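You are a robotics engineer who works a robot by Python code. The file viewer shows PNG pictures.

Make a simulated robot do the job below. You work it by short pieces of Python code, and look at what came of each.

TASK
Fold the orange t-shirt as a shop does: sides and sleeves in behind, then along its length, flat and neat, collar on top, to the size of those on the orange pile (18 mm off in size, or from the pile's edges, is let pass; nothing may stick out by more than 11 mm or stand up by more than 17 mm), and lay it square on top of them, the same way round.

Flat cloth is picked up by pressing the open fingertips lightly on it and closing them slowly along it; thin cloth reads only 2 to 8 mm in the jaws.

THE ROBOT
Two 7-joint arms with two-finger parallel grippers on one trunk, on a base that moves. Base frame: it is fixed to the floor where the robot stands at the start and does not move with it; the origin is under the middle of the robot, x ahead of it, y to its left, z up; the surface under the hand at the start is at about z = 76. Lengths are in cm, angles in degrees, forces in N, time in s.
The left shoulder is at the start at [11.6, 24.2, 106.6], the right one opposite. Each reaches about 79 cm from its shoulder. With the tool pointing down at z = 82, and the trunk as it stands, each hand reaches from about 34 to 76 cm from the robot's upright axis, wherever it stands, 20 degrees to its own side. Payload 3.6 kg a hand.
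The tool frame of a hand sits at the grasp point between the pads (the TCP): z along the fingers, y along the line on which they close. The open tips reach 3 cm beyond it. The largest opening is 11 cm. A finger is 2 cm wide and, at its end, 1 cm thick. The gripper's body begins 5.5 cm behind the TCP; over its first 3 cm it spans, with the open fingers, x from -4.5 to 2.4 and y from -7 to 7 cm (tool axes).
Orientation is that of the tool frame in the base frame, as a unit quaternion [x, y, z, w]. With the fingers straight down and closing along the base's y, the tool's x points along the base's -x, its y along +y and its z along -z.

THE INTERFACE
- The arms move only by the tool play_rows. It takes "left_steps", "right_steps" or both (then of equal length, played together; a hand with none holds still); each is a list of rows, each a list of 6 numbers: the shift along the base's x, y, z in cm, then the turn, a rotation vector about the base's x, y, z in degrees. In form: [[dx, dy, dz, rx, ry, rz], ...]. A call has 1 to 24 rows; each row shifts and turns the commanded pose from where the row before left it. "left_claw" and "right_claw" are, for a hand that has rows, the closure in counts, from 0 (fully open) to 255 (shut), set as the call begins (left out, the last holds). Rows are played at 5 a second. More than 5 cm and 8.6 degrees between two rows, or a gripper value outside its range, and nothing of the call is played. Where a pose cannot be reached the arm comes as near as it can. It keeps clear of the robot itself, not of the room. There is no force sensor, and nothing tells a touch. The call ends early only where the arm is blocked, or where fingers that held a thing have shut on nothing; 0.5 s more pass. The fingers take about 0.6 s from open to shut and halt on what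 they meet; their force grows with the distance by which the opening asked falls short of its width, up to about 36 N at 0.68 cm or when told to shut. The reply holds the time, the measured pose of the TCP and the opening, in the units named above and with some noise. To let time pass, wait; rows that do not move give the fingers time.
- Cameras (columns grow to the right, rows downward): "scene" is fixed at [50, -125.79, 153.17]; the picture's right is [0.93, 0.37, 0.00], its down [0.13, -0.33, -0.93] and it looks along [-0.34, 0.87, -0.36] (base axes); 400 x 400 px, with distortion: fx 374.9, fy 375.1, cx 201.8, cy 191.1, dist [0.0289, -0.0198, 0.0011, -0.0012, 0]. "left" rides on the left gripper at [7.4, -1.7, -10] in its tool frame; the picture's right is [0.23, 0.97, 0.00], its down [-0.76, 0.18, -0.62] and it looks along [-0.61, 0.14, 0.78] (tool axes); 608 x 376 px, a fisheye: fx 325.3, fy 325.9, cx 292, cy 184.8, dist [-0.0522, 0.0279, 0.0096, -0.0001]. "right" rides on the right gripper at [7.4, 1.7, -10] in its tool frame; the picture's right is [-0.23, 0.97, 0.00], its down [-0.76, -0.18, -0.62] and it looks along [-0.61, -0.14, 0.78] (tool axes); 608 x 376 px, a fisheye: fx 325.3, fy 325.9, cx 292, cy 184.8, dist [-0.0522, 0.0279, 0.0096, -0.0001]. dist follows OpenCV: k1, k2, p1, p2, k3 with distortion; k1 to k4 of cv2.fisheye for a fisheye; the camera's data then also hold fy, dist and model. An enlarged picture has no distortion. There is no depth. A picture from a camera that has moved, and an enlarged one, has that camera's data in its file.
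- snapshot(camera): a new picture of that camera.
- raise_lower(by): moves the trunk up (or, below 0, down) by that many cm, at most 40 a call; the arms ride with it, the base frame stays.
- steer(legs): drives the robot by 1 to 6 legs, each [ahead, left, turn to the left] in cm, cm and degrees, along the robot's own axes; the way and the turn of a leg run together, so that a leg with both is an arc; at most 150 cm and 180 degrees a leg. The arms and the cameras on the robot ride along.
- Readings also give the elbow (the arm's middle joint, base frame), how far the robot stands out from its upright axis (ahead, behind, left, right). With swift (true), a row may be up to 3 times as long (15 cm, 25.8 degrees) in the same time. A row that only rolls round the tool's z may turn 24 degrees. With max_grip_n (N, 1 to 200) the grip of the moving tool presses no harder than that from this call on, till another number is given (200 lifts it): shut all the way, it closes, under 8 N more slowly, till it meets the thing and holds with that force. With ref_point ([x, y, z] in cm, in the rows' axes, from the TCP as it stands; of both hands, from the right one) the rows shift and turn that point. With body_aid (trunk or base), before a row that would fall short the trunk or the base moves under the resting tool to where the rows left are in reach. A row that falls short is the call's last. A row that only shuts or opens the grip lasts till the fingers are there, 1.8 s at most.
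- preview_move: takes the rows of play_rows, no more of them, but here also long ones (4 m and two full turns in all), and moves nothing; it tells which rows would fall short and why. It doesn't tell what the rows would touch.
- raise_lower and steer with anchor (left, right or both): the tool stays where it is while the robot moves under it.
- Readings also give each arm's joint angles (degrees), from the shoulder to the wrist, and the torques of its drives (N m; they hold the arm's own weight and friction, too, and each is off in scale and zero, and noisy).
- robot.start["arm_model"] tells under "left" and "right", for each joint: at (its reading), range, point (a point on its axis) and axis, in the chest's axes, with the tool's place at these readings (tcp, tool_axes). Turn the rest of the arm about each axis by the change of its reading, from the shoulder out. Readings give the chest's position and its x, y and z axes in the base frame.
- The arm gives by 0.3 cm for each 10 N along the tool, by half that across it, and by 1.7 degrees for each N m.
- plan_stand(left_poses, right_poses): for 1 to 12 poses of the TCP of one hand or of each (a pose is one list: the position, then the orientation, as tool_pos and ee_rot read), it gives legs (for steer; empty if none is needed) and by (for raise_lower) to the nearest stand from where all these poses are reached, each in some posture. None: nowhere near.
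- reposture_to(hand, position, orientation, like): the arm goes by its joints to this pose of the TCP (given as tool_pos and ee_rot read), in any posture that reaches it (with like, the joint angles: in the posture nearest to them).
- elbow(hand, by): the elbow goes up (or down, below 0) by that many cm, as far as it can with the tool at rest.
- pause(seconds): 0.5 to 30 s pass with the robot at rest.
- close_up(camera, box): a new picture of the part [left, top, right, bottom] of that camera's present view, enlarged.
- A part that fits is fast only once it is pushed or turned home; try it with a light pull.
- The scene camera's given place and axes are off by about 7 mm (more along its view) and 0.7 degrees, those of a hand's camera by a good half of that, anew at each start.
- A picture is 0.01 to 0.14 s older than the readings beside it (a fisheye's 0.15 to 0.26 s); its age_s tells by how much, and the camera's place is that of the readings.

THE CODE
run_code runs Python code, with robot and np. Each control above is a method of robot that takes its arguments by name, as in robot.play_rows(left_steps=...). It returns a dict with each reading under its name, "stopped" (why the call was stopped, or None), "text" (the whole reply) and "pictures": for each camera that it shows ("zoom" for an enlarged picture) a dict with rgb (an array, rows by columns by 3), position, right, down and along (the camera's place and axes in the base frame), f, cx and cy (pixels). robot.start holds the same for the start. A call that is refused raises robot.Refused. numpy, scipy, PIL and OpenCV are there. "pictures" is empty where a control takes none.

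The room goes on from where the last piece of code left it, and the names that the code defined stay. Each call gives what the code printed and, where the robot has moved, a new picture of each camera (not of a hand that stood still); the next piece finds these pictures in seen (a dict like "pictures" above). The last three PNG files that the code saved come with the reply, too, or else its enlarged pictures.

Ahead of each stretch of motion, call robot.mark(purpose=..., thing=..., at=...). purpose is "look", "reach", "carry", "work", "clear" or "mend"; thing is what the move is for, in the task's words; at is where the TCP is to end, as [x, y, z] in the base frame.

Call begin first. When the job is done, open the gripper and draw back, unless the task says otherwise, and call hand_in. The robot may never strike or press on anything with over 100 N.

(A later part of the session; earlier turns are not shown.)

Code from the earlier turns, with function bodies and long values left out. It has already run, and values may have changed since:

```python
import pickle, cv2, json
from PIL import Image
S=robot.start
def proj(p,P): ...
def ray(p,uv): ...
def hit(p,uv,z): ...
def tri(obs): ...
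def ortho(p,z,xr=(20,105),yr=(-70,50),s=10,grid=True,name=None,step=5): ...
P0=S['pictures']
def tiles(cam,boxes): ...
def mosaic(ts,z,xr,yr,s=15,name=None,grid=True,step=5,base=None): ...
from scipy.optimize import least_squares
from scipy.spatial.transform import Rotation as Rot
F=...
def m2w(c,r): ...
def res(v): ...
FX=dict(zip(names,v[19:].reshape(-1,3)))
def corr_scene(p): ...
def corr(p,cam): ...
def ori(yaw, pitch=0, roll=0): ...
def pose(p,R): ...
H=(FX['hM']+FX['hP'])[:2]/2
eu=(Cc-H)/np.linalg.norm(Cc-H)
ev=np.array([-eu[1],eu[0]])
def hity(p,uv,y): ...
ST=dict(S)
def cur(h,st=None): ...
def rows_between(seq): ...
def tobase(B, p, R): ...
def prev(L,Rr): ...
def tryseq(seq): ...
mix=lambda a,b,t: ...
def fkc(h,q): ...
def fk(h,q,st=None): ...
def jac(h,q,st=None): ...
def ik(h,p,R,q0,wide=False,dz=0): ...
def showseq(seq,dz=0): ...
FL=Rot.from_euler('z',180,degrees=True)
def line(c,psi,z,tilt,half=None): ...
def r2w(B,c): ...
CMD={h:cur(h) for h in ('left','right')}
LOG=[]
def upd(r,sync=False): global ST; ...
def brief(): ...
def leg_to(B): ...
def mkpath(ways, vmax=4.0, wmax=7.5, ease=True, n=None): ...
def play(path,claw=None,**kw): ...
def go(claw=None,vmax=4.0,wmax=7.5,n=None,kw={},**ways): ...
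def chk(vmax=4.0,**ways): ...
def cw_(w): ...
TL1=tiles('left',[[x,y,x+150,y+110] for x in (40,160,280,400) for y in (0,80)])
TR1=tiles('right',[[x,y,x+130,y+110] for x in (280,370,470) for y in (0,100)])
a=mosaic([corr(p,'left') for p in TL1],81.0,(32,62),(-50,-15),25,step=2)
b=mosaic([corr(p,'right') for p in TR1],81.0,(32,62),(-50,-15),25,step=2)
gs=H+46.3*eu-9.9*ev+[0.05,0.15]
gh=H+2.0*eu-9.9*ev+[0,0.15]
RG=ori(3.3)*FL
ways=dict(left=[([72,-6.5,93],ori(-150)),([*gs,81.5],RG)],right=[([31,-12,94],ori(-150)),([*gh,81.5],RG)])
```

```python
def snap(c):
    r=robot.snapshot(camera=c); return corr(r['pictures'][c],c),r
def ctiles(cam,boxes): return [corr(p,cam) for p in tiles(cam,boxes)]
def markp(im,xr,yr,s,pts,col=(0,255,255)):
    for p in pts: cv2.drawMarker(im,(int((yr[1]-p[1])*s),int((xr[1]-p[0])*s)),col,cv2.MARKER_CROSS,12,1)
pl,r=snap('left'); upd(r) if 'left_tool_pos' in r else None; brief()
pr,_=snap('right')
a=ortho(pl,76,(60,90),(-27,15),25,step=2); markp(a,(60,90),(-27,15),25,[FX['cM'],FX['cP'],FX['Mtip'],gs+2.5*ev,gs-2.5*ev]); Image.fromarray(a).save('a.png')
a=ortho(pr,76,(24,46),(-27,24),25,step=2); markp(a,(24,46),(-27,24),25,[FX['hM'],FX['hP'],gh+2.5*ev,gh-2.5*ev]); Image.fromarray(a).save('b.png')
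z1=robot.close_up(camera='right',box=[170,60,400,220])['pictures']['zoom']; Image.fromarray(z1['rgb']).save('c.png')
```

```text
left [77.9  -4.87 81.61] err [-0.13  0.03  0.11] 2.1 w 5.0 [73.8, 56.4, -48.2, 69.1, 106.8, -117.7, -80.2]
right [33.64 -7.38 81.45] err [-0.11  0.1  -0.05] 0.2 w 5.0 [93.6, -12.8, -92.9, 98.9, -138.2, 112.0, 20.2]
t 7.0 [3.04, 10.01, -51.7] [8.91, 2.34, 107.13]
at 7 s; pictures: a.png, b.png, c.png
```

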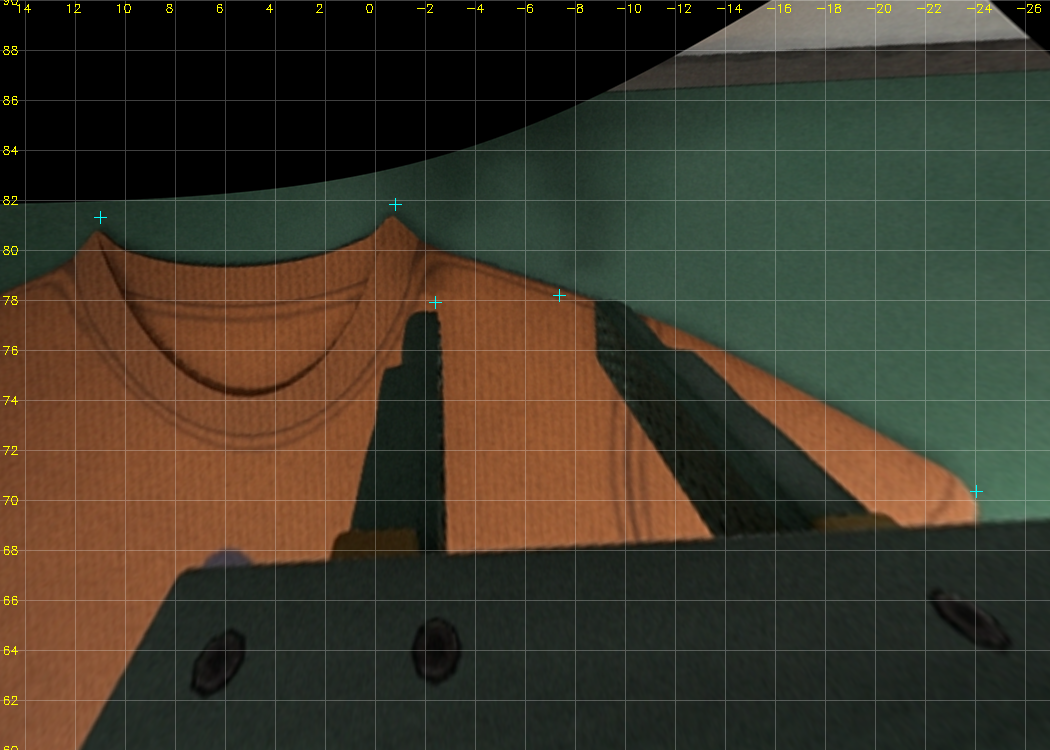

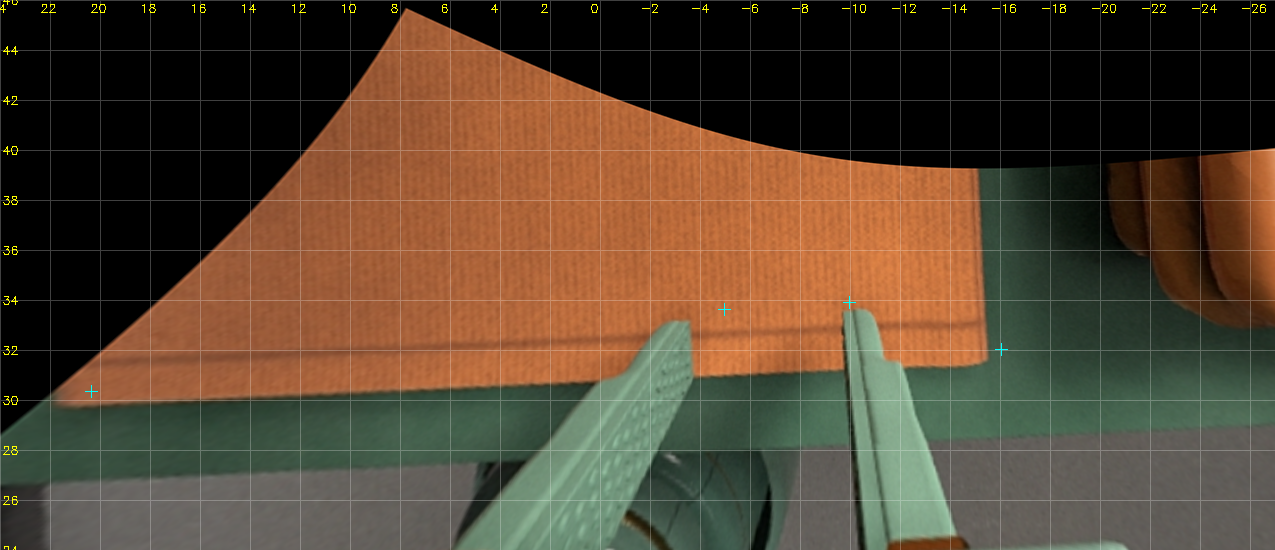

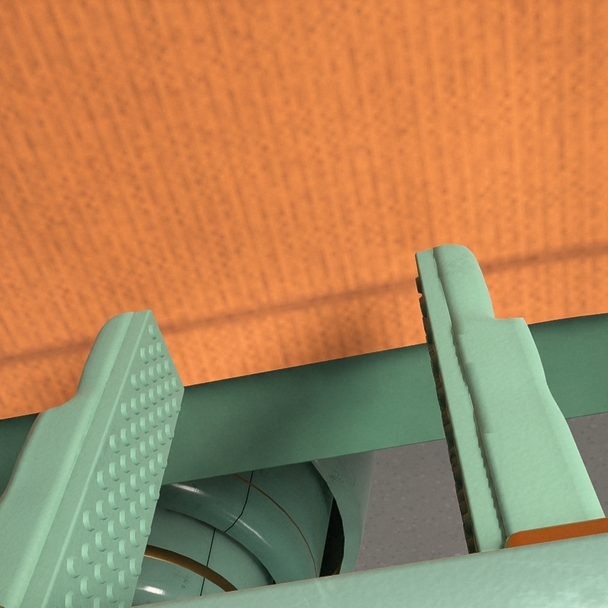

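```python
def overlay(h,box,name=None):
    z=robot.close_up(camera=h,box=box)['pictures']['zoom']; p,R=cur(h); w=ST[h+'_gripper_width']/2
    pts=np.array([p+R.apply([a,b*w,3]) for a in(-1,1) for b in (-1,1)])
    im=z['rgb'].copy()
    for q,col in ((z,(0,255,255)),(corr(z,h),(255,0,255))):
        for u in proj(q,pts): cv2.drawMarker(im,(int(round(u[0])),int(round(u[1]))),col,cv2.MARKER_CROSS,10,1)
    if name: Image.fromarray(im).save(name)
    return im
a=overlay('left',[200,60,420,220]); b=overlay('right',[170,60,390,220])
Image.fromarray(np.hstack([np.clip(a*1.6,0,255).astype(np.uint8),b])).save('a.png')
print(np.degrees((cur('left')[1]*RG.inv()).as_rotvec()))
```

```text
[ 0.05941626 -2.06264245  0.25472599]
at 7 s; pictures: a.png
```

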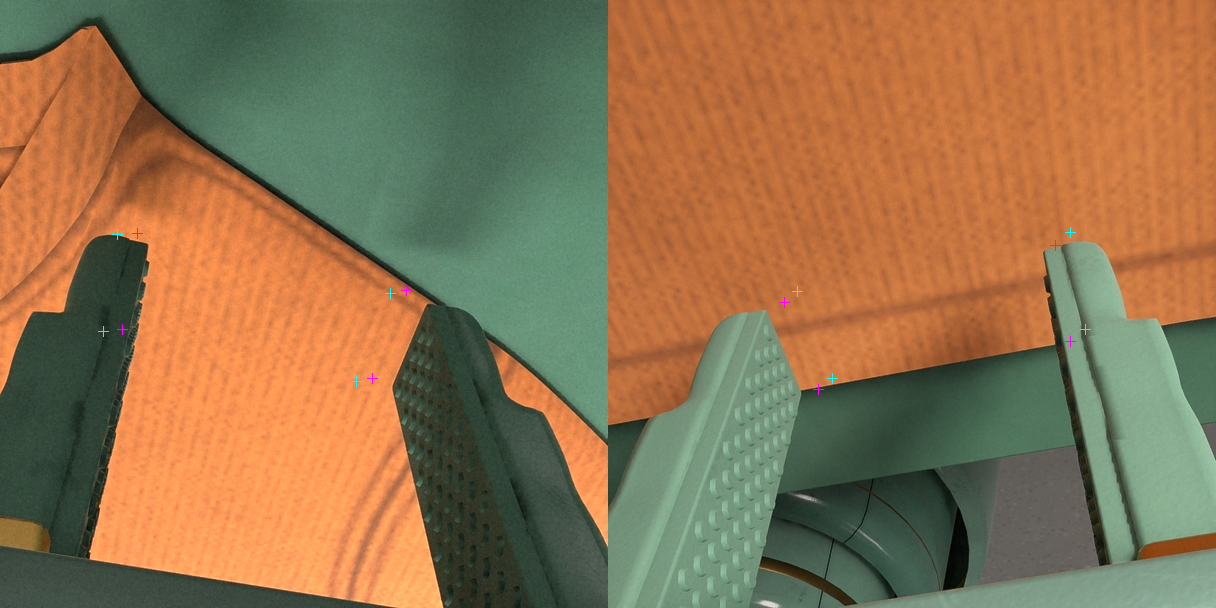

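```python
def Mof(p): 
    M=np.stack([p['right'],p['down'],p['along']],1); u,_,vt=np.linalg.svd(M); return u@vt
def dirc(p,X): d=Mof(p).T@(np.array(X)-p['position']); return d/np.linalg.norm(d)
VIEWS=[]
def addview(cam,pn,pused,obs): VIEWS.append((cam,pn['position'].copy(),Mof(pn),{k:dirc(pused,X) for k,X in obs.items()}))
for c,k in (('R','right'),('L','left'),('S','scene')): addview(k,P0[k],P0[k],{n:m2w(*v) for n,v in F[c].items()})
addview('left',TL1[0],corr(TL1[0],'left'),{n:m2w(*v) for n,v in dict(cP=(434,131),cM=(608,121),blue=(511,335),lLL=(459,446),lLR=(521,443),Mtip=(958,291),Mlow=(870,444),Mua=(816,427),tNR=(1515,886),pb=(1114,638),pcn=(1339,735)).items()})
addview('right',TR1[0],corr(TR1[0],'right'),{n:m2w(*v) for n,v in dict(Mtip=(957,287),Mlow=(872,442),Mua=(816,425),tNR=(1513,890),pb=(1073,563),pcn=(1301,673),hM=(835,870)).items()})
nl=robot.snapshot(camera='left')['pictures']['left']; nr=robot.snapshot(camera='right')['pictures']['right']
o2=lambda c,r,xr,yr,s=25:np.array([xr[1]-r/s,yr[1]-c/s,76])
addview('left',nl,pl,{n:o2(*v,(60,90),(-27,15)) for n,v in dict(cP=(97,231),cM=(393,216),Mtip=(978,512)).items()})
addview('right',nr,pr,{n:o2(*v,(24,46),(-27,24)) for n,v in dict(hM=(987,364),hP=(55,406)).items()})
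zl=robot.close_up(camera='left',box=[200,60,420,220])['pictures']['zoom']; zr=robot.close_up(camera='right',box=[170,60,390,220])['pictures']['zoom']
TIP=[]
for h,z,uvs in (('left',zl,[(148,244),(428,305),(393,386)]),('right',zr,[(157,310),(192,388),(435,251)])):
    p,R=cur(h); pts=np.array([p+R.apply([a,b*2.5,3]) for a in(-1,1) for b in (-1,1)]); pu=proj(corr(z,h),pts)
    for uv in uvs:
        i=np.argmin(np.linalg.norm(pu-uv,axis=1)); TIP.append((h,Mof(z).T@(pts[i]-z['position']),Mof(z).T@ray(z,uv)[0],Mof(z).T@R.as_matrix()))
def BA():
    nm=sorted({k for v in VIEWS for k in v[3]}); nv=len(VIEWS); ci=dict(right=0,left=1,scene=2)
    def res(v):
        cam=v[:18].reshape(3,6); zt=v[18]; dt=v[19:21]; pv=v[21:21+6*nv].reshape(nv,6); X=v[21+6*nv:].reshape(-1,3); out=[]
        for j,(c,pos,M,obs) in enumerate(VIEWS):
            i=ci[c]; Mt=Rot.from_rotvec(np.radians(pv[j,3:])).as_matrix()@M@Rot.from_rotvec(np.radians(cam[i,3:])).as_matrix(); pt=pos+M@cam[i,:3]+pv[j,:3]
            for k,d in obs.items():
                e=Mt.T@(X[nm.index(k)]-pt); n=np.linalg.norm(e); out+=list((e/n-d)/np.hypot(.0008,.08/n))
            out+=list(pv[j,:3]/(.2 if c!='scene' else .01))+list(pv[j,3:]/(.25 if c!='scene' else .01))
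        for c,e,d,Rt in TIP:
            i=ci[c]; e=Rot.from_rotvec(np.radians(cam[i,3:])).inv().apply(e+Rt@[0,0,dt[0]]-cam[i,:3]); out+=list((e/np.linalg.norm(e)-d)/.004)
        out+=list(dt/.1)
        for i in range(3): out+=list(cam[i,:3]/(0.6 if i==2 else .3))+list(cam[i,3:]/(.45 if i==2 else .3))
        for k,x in zip(nm,X):
            if k[0]=='t': out.append((x[2]-zt)/.02)
            elif k[0]!='p': out.append((x[2]-zt-.35)/.12)
        out.append((zt-76)/.5)
        return np.array(out)
    s=least_squares(res,np.r_[np.zeros(18),76,0,0,np.zeros(6*nv),np.array([FX[k] for k in nm]).ravel()]); v=s.x
    print('cost',s.cost,'zt',v[18],v[19]); print(v[:18].reshape(3,6).round(2)); print(v[21:21+6*nv].reshape(nv,6).round(2))
    return v,dict(zip(nm,v[21+6*nv:].reshape(-1,3)))
v2,FX2=BA()
for k in FX2: print(k,FX2[k].round(2))
```

```text
cost 23.135159803767596 zt 75.7888611101578 -0.04962633321053205
[[ 0.55 -0.25  0.1   0.2   0.01 -0.35]
 [-0.59 -0.13  0.05  0.09 -0.16  0.06]
 [ 0.66 -0.04  0.36 -0.07  0.28  0.2 ]]
[[-0.07  0.1   0.   -0.07  0.1  -0.03]
 [-0.07  0.08  0.03 -0.05 -0.   -0.02]
 [ 0.    0.   -0.   -0.    0.   -0.  ]
 [-0.06  0.    0.06  0.11  0.02 -0.13]
 [-0.06  0.03 -0.05  0.03  0.16  0.05]
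 [ 0.08 -0.18  0.11 -0.12 -0.    0.21]
 [ 0.13 -0.08 -0.11 -0.06 -0.08  0.06]]
L [56.24 11.71 76.18]
Mlow [ 59.95 -18.03  76.17]
Mtip [ 70.   -23.72  76.19]
Mua [ 61.19 -14.4   76.04]
Plow [57.65 25.97 76.22]
Ptip [67.17 32.7  76.21]
Pua [59.32 22.44 76.06]
blue [67.26  5.74 76.15]
cM [81.43 -0.68 76.09]
cP [80.82 10.89 76.09]
hM [ 31.83 -15.66  76.14]
hP [30.12 20.55 76.14]
lLL [59.88  9.18 76.18]
lLR [60.14  5.09 76.15]
pb [ 47.35 -30.71  81.43]
pcf [ 52.16 -43.44  80.83]
pcn [ 41.62 -44.26  80.65]
tFL [83.99 37.39 75.79]
tNR [ 30.7  -60.67  75.79]
at 7 s; pictures: 075_zoom.png, 076_zoom.png
```

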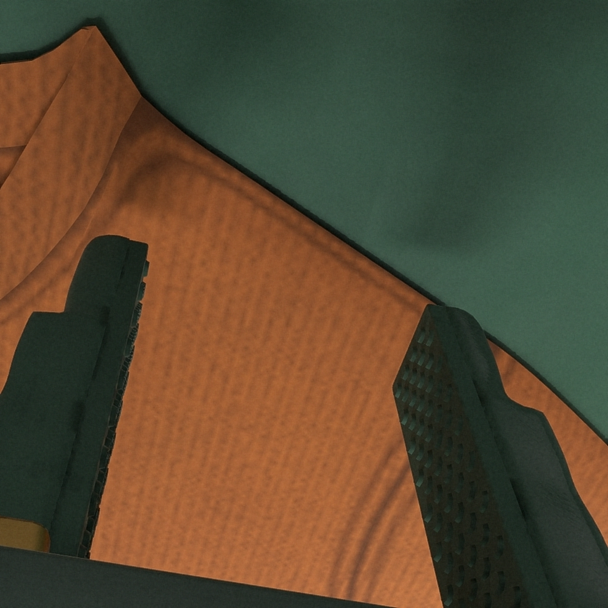

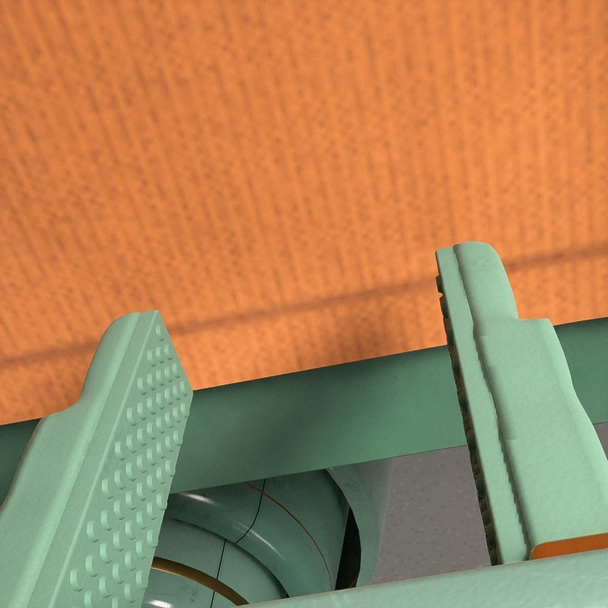

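```python
CAL=v2[:18].reshape(3,6); FX=FX2; ZT=75.8
def corr(p,cam):
    i=dict(right=0,left=1,scene=2)[cam]; M=Mof(p); Mt=M@Rot.from_rotvec(np.radians(CAL[i,3:])).as_matrix()
    q=dict(p); q['position']=p['position']+M@CAL[i,:3]; q['right'],q['down'],q['along']=Mt.T; return q
H=(FX['hM']+FX['hP'])[:2]/2; Cc=(FX['cM']+FX['cP'])[:2]/2
eu=(Cc-H)/np.linalg.norm(Cc-H); ev=np.array([-eu[1],eu[0]])
gs=H+45.9*eu-9.9*ev+[-.08,.18]; gh=H+2.0*eu-9.9*ev+[-.13,.08]; print(gs,gh,np.linalg.norm(Cc-H))
def dF(h,st0,st1=None):
    st1=st1 or ST
    J=jac(h,st1[h+'_joint angles'],st1)[:3]/100; dt=np.array(st1[h+'_joint torques'])-np.array(st0[h+'_joint torques'])
    return -np.linalg.lstsq(J.T,dt,rcond=None)[0].round(1)
def rep(st0,hs=('left','right')):
    for h in hs: print(h,'cmd z',CMD[h][0][2].round(2),'err',(cur(h)[0]-CMD[h][0]).round(2),'rot',np.degrees((cur(h)[1]*CMD[h][1].inv()).as_rotvec()).round(1),'dF',dF(h,st0),'w',ST[h+'_gripper_width'],ST[h+'_joint torques'])
go(left=[([*gs,79.6],RG)],right=[([*gh,79.6],RG)],n=2); ref=ST; rep(ref)
go(left=[([*gs,79.1],RG)],right=[([*gh,79.1],RG)],n=1); rep(ref)
go(left=[([*gs,78.85],RG)],right=[([*gh,78.85],RG)],n=1); rep(ref)
```

```text
[77.25726534 -4.83025738] [33.36886613 -7.25507008] 50.21942470327321
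left cmd z 79.6 err [ 0.    0.03 -0.08] rot [0.  0.  0.1] dF [-0. -0. -0.] w 5.0 [12.14, 4.35, 5.4, 1.34, 0.09, 0.0, 0.05]
right cmd z 79.6 err [-0.03  0.03 -0.07] rot [-0.1  0.1  0.1] dF [-0. -0. -0.] w 5.0 [10.83, -2.77, 7.31, 0.43, -0.29, 0.06, -0.1]
left cmd z 79.1 err [0.05 0.03 0.21] rot [0.  0.  0.3] dF [-2.   0.7  5.9] w 5.0 [9.89, 3.74, 4.26, 0.37, 0.01, 0.07, 0.05]
right cmd z 79.1 err [-0.03  0.1   0.18] rot [-0.1 -0.   0.1] dF [ 0.3 -0.5  5.5] w 5.0 [9.31, -2.27, 5.81, 0.35, -0.21, -0.1, -0.06]
left cmd z 78.85 err [0.03 0.02 0.43] rot [ 0.1 -0.2  0.1] dF [1.1 0.4 9.9] w 5.0 [7.34, 2.56, 2.89, 0.58, 0.37, 0.34, 0.07]
right cmd z 78.85 err [-0.03  0.09  0.4 ] rot [0.  0.  0.1] dF [-0.6 -1.  11. ] w 5.0 [8.24, -1.93, 4.29, -0.14, -0.23, -0.32, -0.09]
at 9 s; pictures: scene, right, left
```

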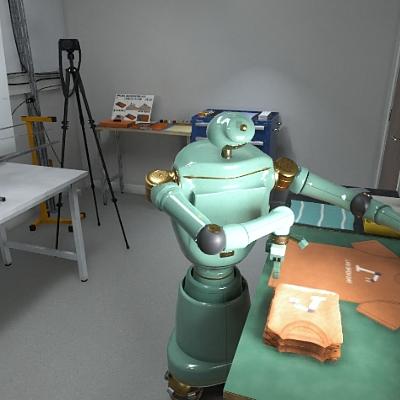

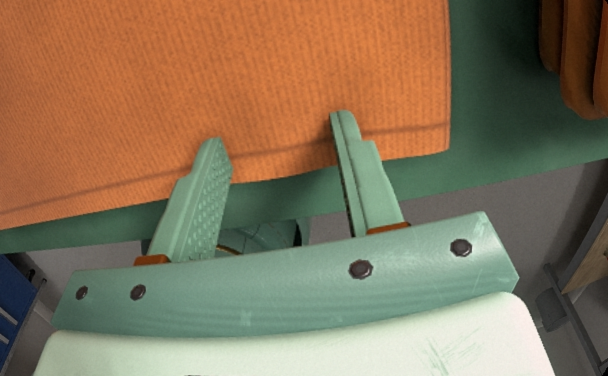

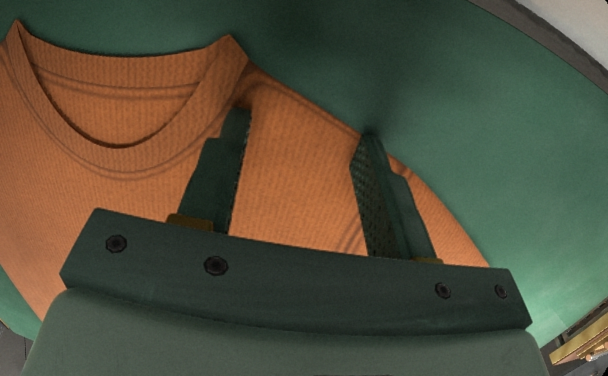

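```python
def hold(hs,n,claw=None,**kw): return play({h:[CMD[h]]*(n+1) for h in hs},claw,**kw)
robot.mark(purpose='work',thing='orange t-shirt',at=[float(gs[0]),float(gs[1]),79.2])
pth={'left':[CMD['left']]+[(np.r_[gs,79.12],RG)]*8,'right':[CMD['right']]+[(np.r_[gh,79.12],RG)]*8}
r=play(pth,dict(left=255,right=255),max_grip_n=7); rep(ref); print(r['text'][:300])
def zz(h,box): return robot.close_up(camera=h,box=box)['pictures']['zoom']['rgb']
Image.fromarray(np.hstack([np.clip(zz('left',[200,40,420,220])*1.6,0,255).astype(np.uint8),zz('right',[170,40,390,220])])).save('a.png')
```

```text
left cmd z 79.12 err [0.   0.02 0.18] rot [0.2 0.  0.1] dF [-3.6  2.4  7. ] w 1.76 [10.1, 3.18, 4.19, 0.24, 0.02, 0.22, 0.02]
right cmd z 79.12 err [-0.02  0.13  0.17] rot [ 0.1 -0.1  0. ] dF [0.9 0.8 2.8] w 1.76 [10.64, -2.4, 5.88, 0.29, -0.21, 0.22, -0.09]
time: 11.5
left_tool_pos: [77.26, -4.81, 79.3]
left_ee_rot: [1.0, 0.03, 0.0, -0.002]
left_gripper_width: 1.76
left_joint angles: [71.5, 55.6, -48.1, 67.9, 106.6, -115.8, -81.8]
left_joint torques: [10.1, 3.18, 4.19, 0.24, 0.02, 0.22, 0.02]
left_elbow: [59.0, 17.6, 97.31]
right_tool_pos: [33.35, -7.1
at 12 s; pictures: scene, right, left, a.png
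```

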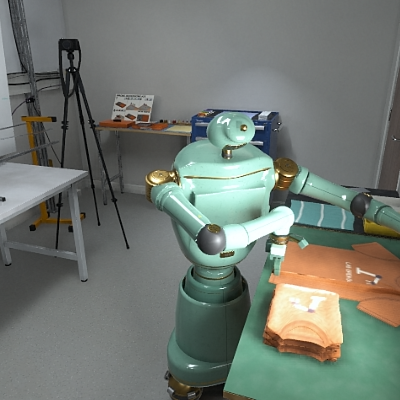

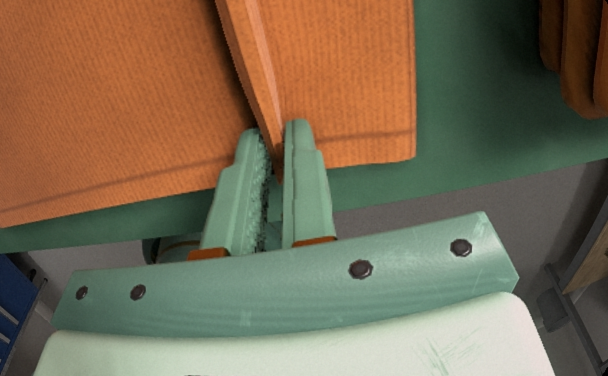

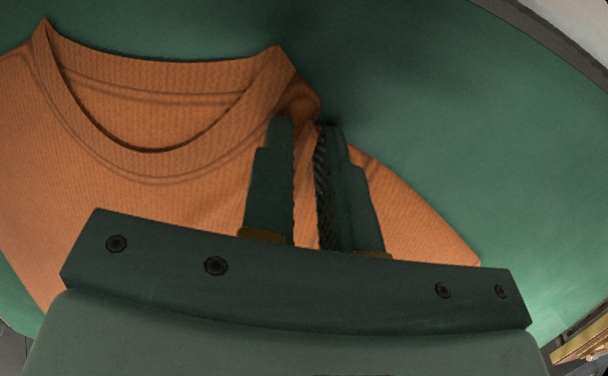

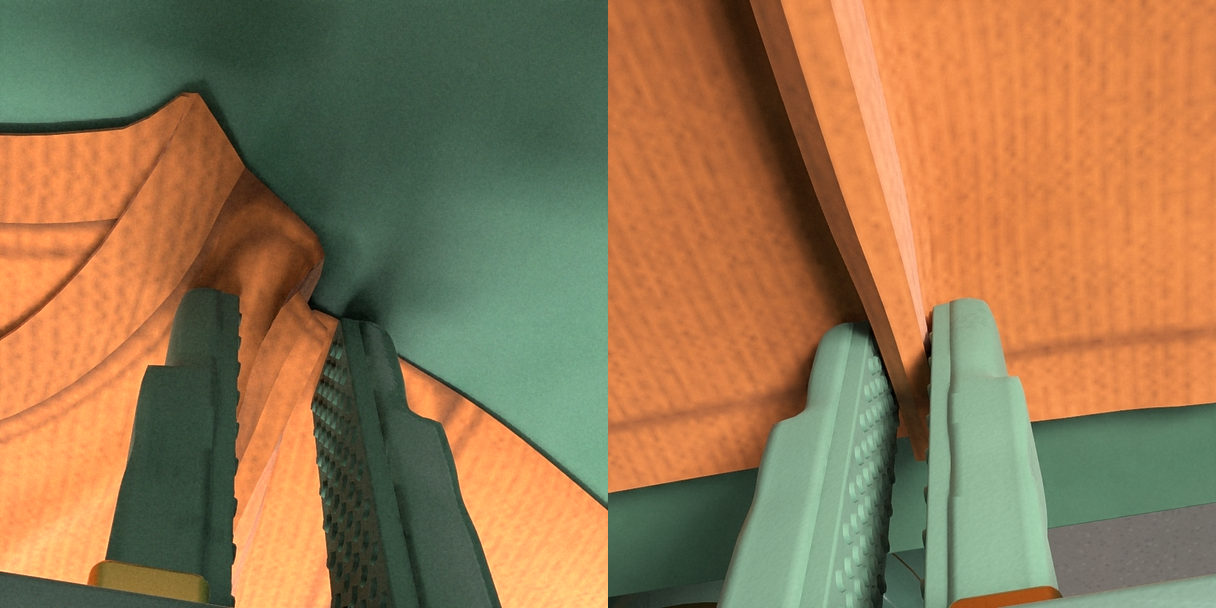

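```python
r=hold(['left','right'],3,dict(left=255,right=255),max_grip_n=20); rep(ref)
Image.fromarray(np.hstack([np.clip(zz('left',[200,40,420,220])*1.6,0,255).astype(np.uint8),zz('right',[170,40,390,220])])).save('a.png')
Image.fromarray(zz('scene',[255,215,400,330])).resize((900,900),Image.LANCZOS).save('b.png')
```

```text
left cmd z 79.12 err [-0.02 -0.05  0.2 ] rot [0.  0.  0.1] dF [ 0.9 -2.4  4.9] w 0.4 [9.03, 4.59, 4.09, 0.49, -0.05, -0.3, 0.08]
right cmd z 79.12 err [-0.02  0.05  0.18] rot [ 0.3 -0.1  0. ] dF [2.1 1.4 2.2] w 0.36 [10.32, -1.86, 6.09, 0.61, -0.13, 0.25, -0.07]
at 13 s; pictures: scene, right, left, a.png, b.png
```

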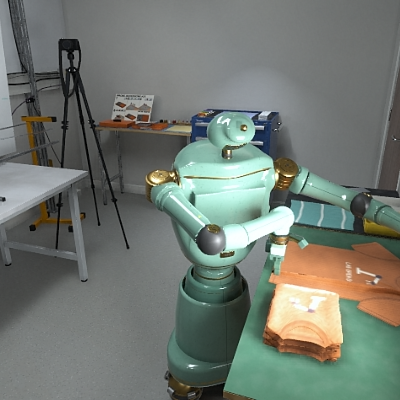

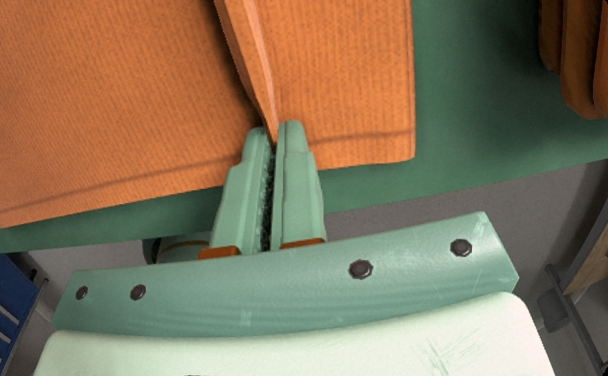

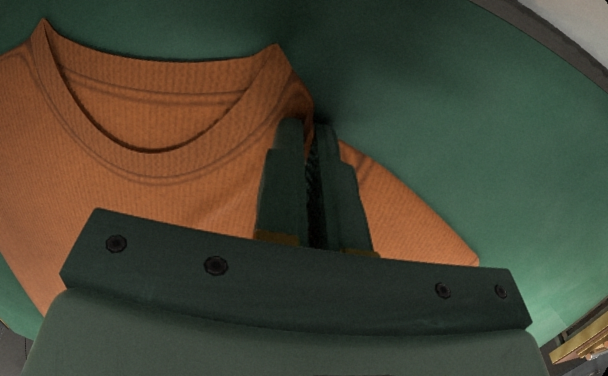

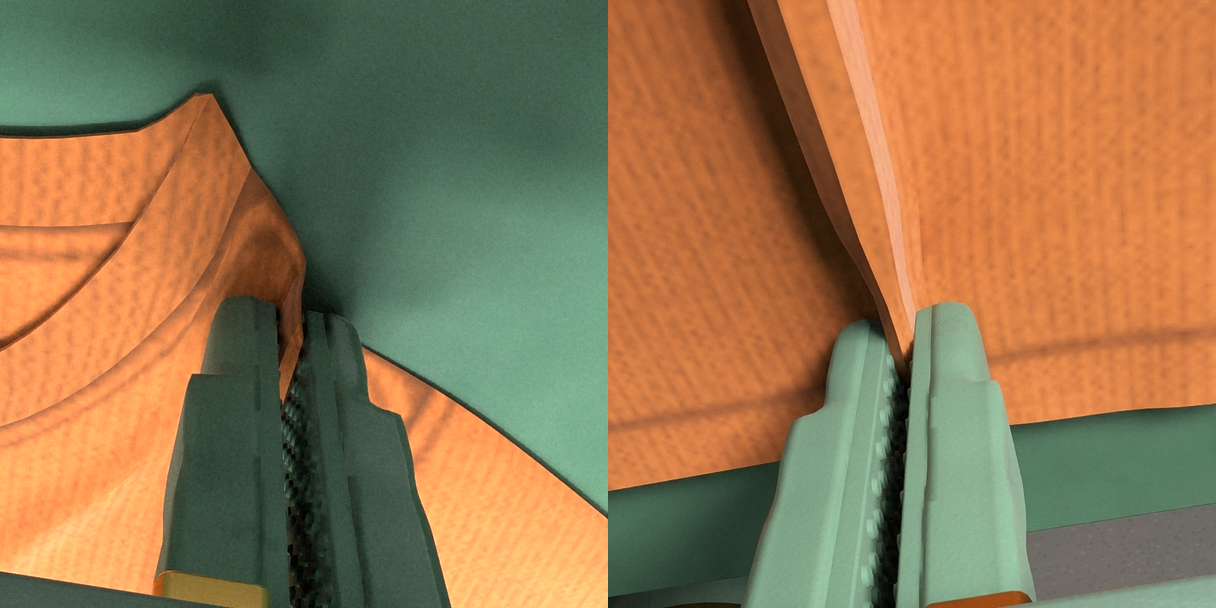

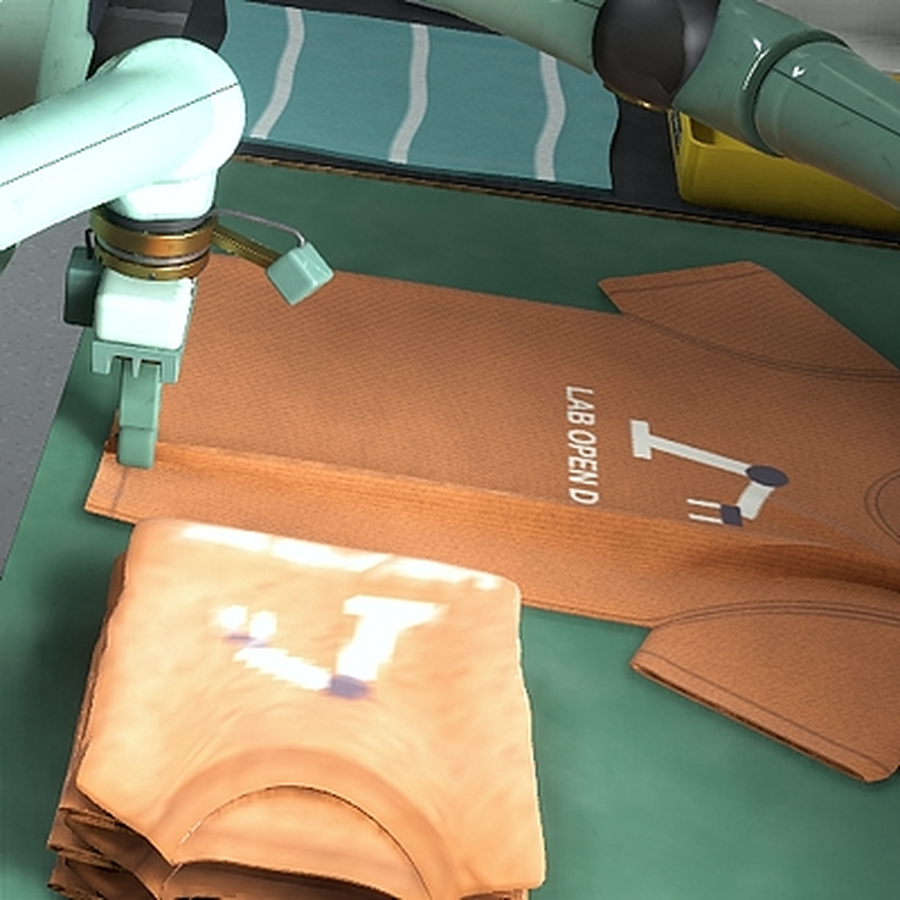

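```python
hl=np.linalg.norm(gs-gh)/2+0.15; c0=(gs+gh)/2; ps0=np.degrees(np.arctan2(*(gs-gh)[::-1])); print(hl,ps0)
def lines(seq):
    L=[line(*s) for s in seq]; return dict(left=[a for a,b in L],right=[b for a,b in L])
robot.mark(purpose='work',thing='orange t-shirt',at=[77,-1,96])
r=go(vmax=3,**lines([(c0,ps0,82,0),(c0+[-.3,1.5],7,96,4)])); rep(ref)
Image.fromarray(zz('scene',[240,170,400,330])).resize((900,900),Image.LANCZOS).save('b.png')
```

```text
22.127666518893836 3.162348860556942
left cmd z 96.0 err [0.02 0.01 0.05] rot [ 0.1 -0.1  0.1] dF [-6.9  7.3  4.6] w 0.4 [10.97, 1.65, 5.25, 0.69, 0.05, -0.05, 0.12]
right cmd z 96.0 err [0.03 0.08 0.01] rot [0.3 0.3 0.1] dF [-0.2 11.2 -3.3] w 0.36 [11.21, 2.57, 7.46, -1.61, -0.2, 0.27, -0.11]
at 16 s; pictures: scene, right, left, b.png
```

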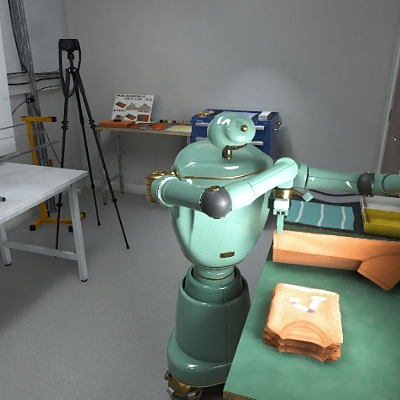

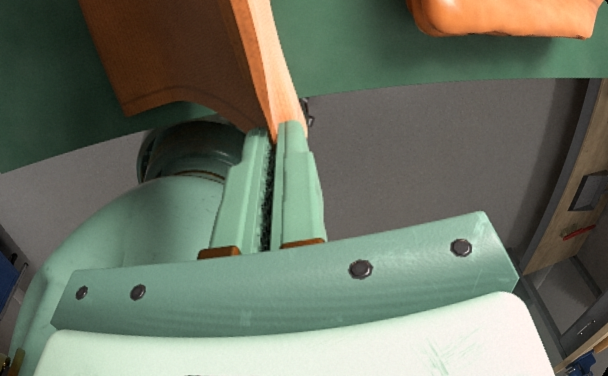

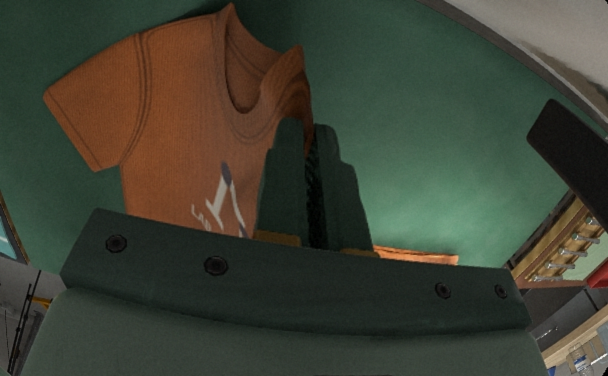

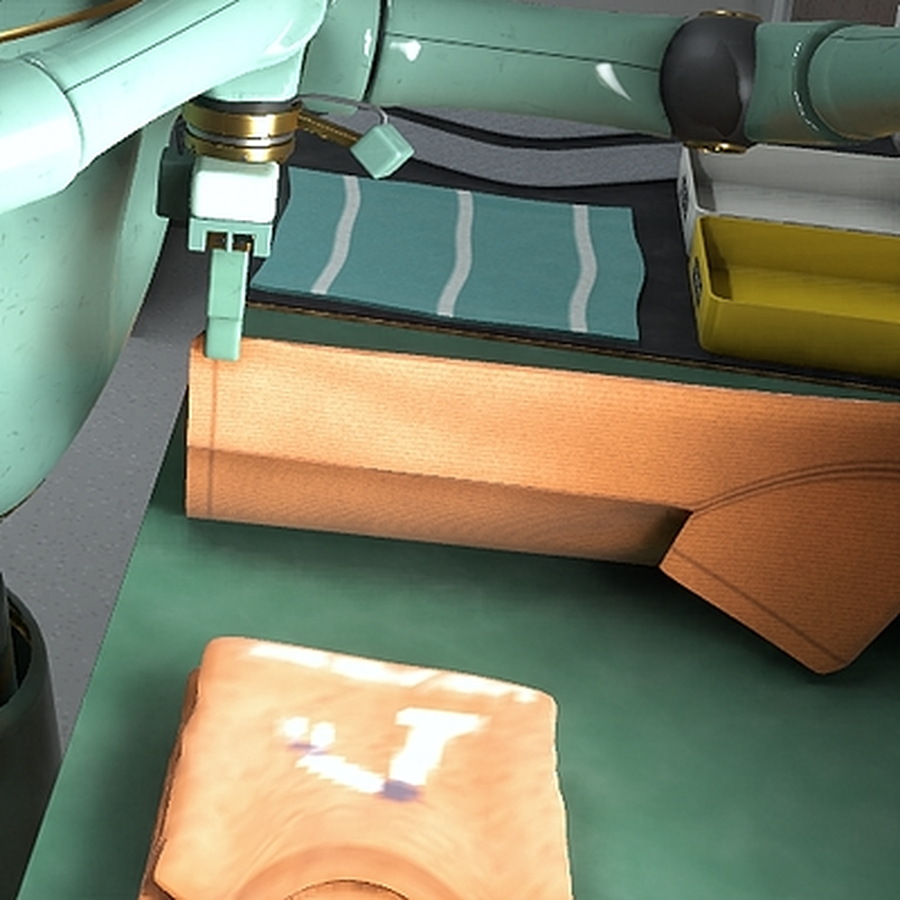

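```python
b1=np.array(ST['robot x, y, heading']); cw=r2w(b1,(48,28)); print(cw)
w=lines([((55,-4.5),13,109,12),(cw,78+b1[2],120,25)]); chk(**w)
robot.mark(purpose='carry',thing='orange t-shirt',at=[73,32,116])
r=go(vmax=3.5,**w); brief()
Image.fromarray(zz('scene',[220,120,400,330])).resize((900,900),Image.LANCZOS).save('b.png')
```

```text
[ 54.7631319 -10.3054529]
9 rows: every row is in reach
left [ 74.6   -0.47 119.98] err [-0.    0.03 -0.02] 0.2 w 0.4 [141.5, 64.1, -79.1, 69.6, 149.5, -144.0, -36.4]
right [ 34.99 -20.06 120.01] err [0.06 0.05 0.01] 0.3 w 0.36 [152.1, -3.3, -82.9, 77.0, -119.0, 133.1, -45.0]
t 19.4 [3.04, 10.01, -51.7] [9.03, 2.32, 107.13]
at 20 s; pictures: scene, right, left, b.png
```

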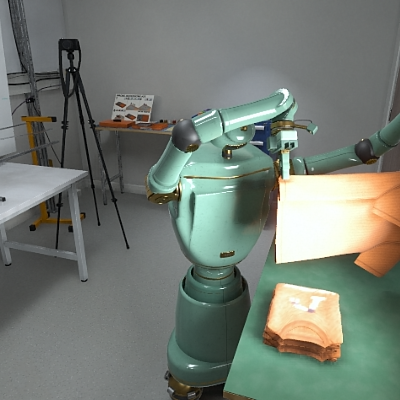

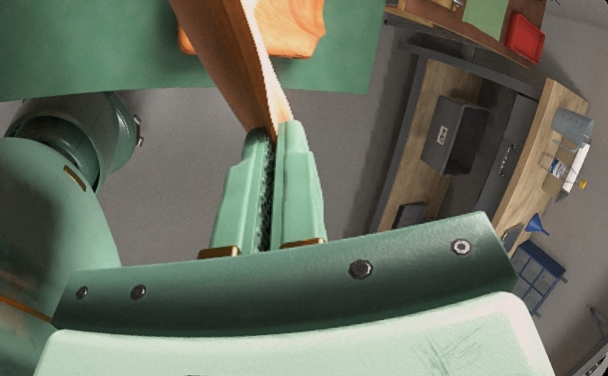

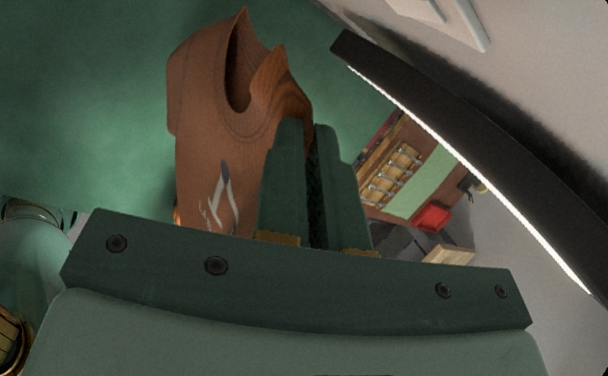

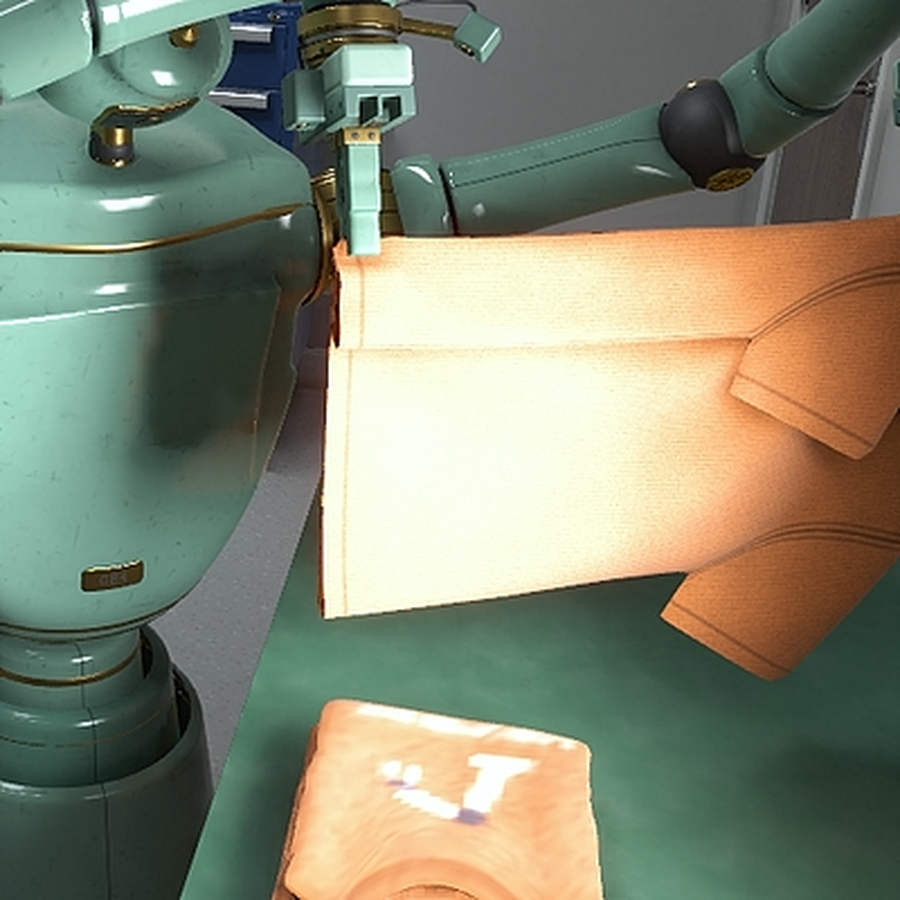

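```python
def camfrom(st,h):
    p0,R0=cur(h,S); p,R=cur(h,st); q=dict(P0[h]); T=R*R0.inv(); q['position']=p+T.apply(P0[h]['position']-p0)
    for a in ('right','down','along'): q[a]=T.apply(P0[h][a])
    return corr(q,h)
cA=camfrom(LOG[-2],'left'); cB=corr(seen['left'],'left'); print(cA['position'],cB['position'])
print(tri([(cA,(527,137)),(cB,(331,50))])); print(tri([(cA,(549,99)),(cB,(346,29))]))
for uv in [(349,67),(450,150),(590,294),(346,29),(480,100),(607,215)]: print(uv,ray(cB,uv).round(3))
Image.fromarray(seen['left']['rgb']).resize((1216,752),Image.LANCZOS).save('a.png')
Image.fromarray(zz('left',[300,0,607,310])).save('b.png')
```

```text
[ 83.82220742   2.08214727 105.78530127] [ 78.33791519   8.34179393 128.01413704]
(array([ 81.15828714, -22.1513112 ,  87.17724048]), [array([ 1.1, -0.5]), array([-0.7,  0.3])])
(array([ 85.22353639, -21.83125034,  87.1948728 ]), [array([ 1.6, -1.2]), array([-1. ,  0.6])])
(349, 67) [[ 0.049 -0.656 -0.753]]
(450, 150) [[ 0.059 -0.895 -0.441]]
(590, 294) [[ 0.073 -0.986  0.151]]
(346, 29) [[ 0.138 -0.59  -0.796]]
(480, 100) [[ 0.235 -0.861 -0.451]]
(607, 215) [[ 0.251 -0.967  0.036]]
at 20 s; pictures: a.png, b.png
```

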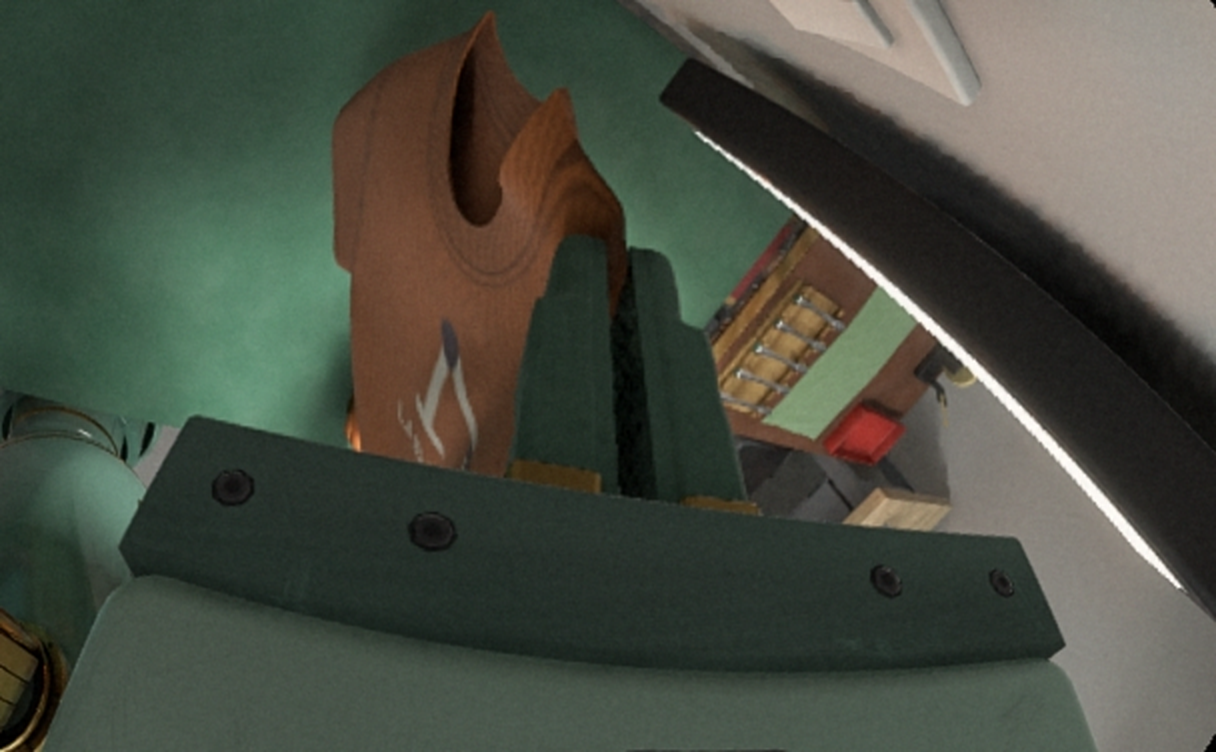

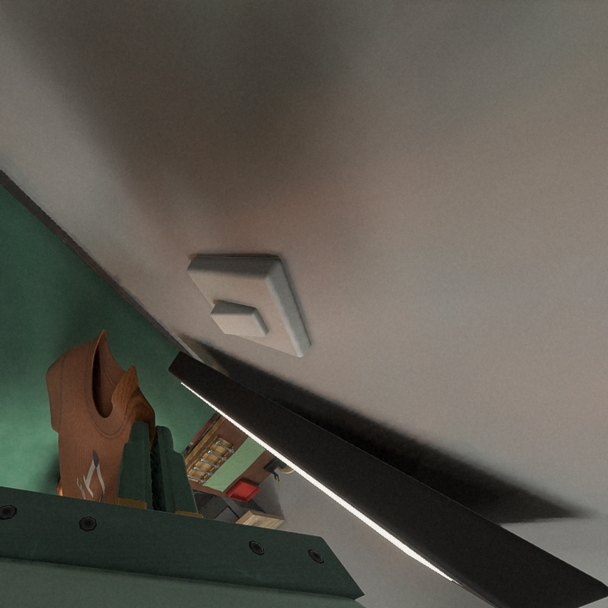

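```python
lg=leg_to((-8,3,0)); print(lg)
r=upd(robot.steer(legs=[lg]),True); brief()
```

```text
[-7.117876722373422, -11.508674615175872, 51.7]
left [ 44.67  52.55 120.  ] err [0. 0. 0.] 0.0 w 0.4 [141.5, 64.1, -79.0, 69.6, 149.5, -144.0, -36.5]
right [ 35.33   9.33 119.99] err [0. 0. 0.] 0.0 w 0.36 [152.1, -3.2, -82.8, 77.1, -119.1, 133.1, -44.9]
t 23.1 [-8.28, 3.06, -0.1] [1.7, 2.97, 107.13]
at 23 s; pictures: scene, right, left
```

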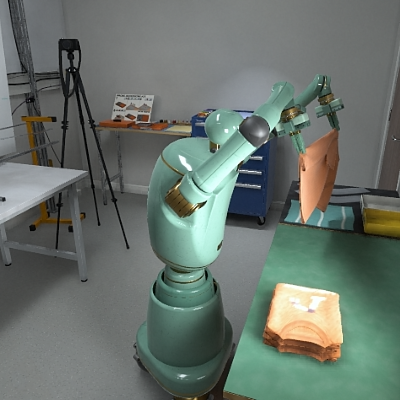

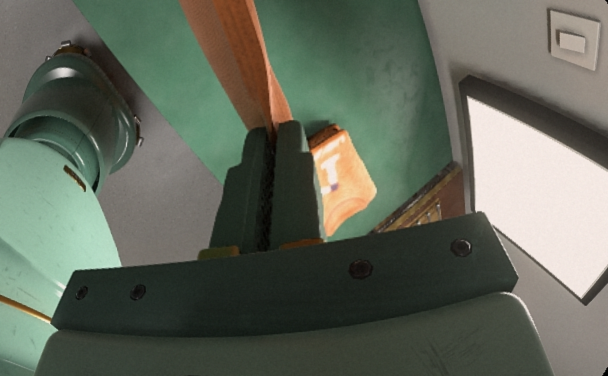

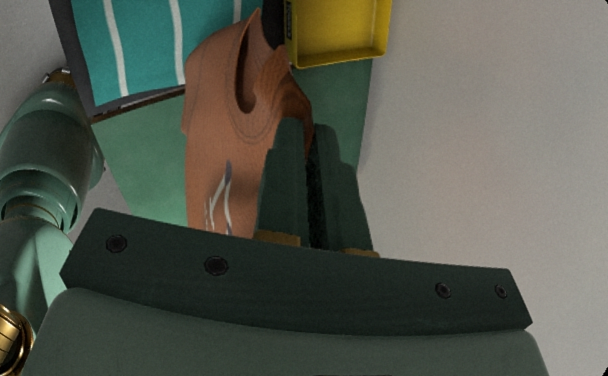

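```python
PSI=93.3; nrm=np.array([np.cos(np.radians(3.3)),np.sin(np.radians(3.3))]); alg=np.array([-nrm[1],nrm[0]])
cE=np.array([36.0,8.1])
def tipline(d,ztip,tilt):
    t=np.radians(tilt); return (cE+nrm*(d-3*np.sin(t)),PSI,ztip+3*np.cos(t),tilt)
for d0,tE in ((39.5,22),(40.5,26),(41.5,30)):
    seqA=[((58,19),87,119.5,42),tipline(d0,114,57)]
    seqB=[tipline(27,101.5,48),tipline(13,88.5,40),tipline(3.5,80,tE+4),tipline(0,77.3,tE)]
    w=lines(seqA+seqB); print(d0,tE,prev(w['left'],w['right'])['text'][:600])
```

```text
39.5 22 every row is in reach
40.5 26 left hand would fall short: row 6 (row 6: joint 4 at its end (1 is at the shoulder); short by 2.0 cm and 2.0 degrees; the last pose is in reach with the trunk moved by 5.0 cm; with body_aid the robot looks for a place from which the rows are in reach)
41.5 30 left hand would fall short: row 5, 6 (row 5: joint 4 at its end (1 is at the shoulder); short by 0.7 cm and 0.0 degrees; the last pose is in reach with the trunk moved by 5.0 cm; with body_aid the robot looks for a place from which the rows are in reach)
right hand would fall short: row 2 (row 2: the arm is stretched; short by 0.5 cm and 0.0 degrees; another posture of the arm reaches the last pose; with body_aid the robot looks for a place from which the rows are in reach)
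at 25 s; pictures: scene
```

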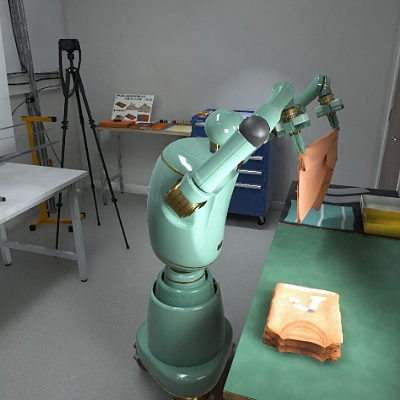

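```python
robot.mark(purpose='carry',thing='orange t-shirt',at=[72,32,116])
r=go(vmax=3.2,**lines([((58,18),87,119.5,42),tipline(40,115,57)])); brief()
Image.fromarray(zz('scene',[260,100,400,330])).resize((900,900),Image.LANCZOS).save('b.png')
```

```text
left [ 72.12  32.37 116.69] err [-0.03  0.02  0.06] 0.1 w 0.4 [119.9, 28.3, -72.7, 51.5, 81.3, -76.9, -41.3]
right [ 74.57 -11.81 116.74] err [-0.13  0.02  0.11] 0.2 w 0.36 [124.4, 6.0, -82.7, 30.3, -129.0, 67.9, -83.8]
t 29.5 [-8.28, 3.06, -0.1] [1.72, 2.94, 107.08]
at 30 s; pictures: scene, right, left, b.png
```

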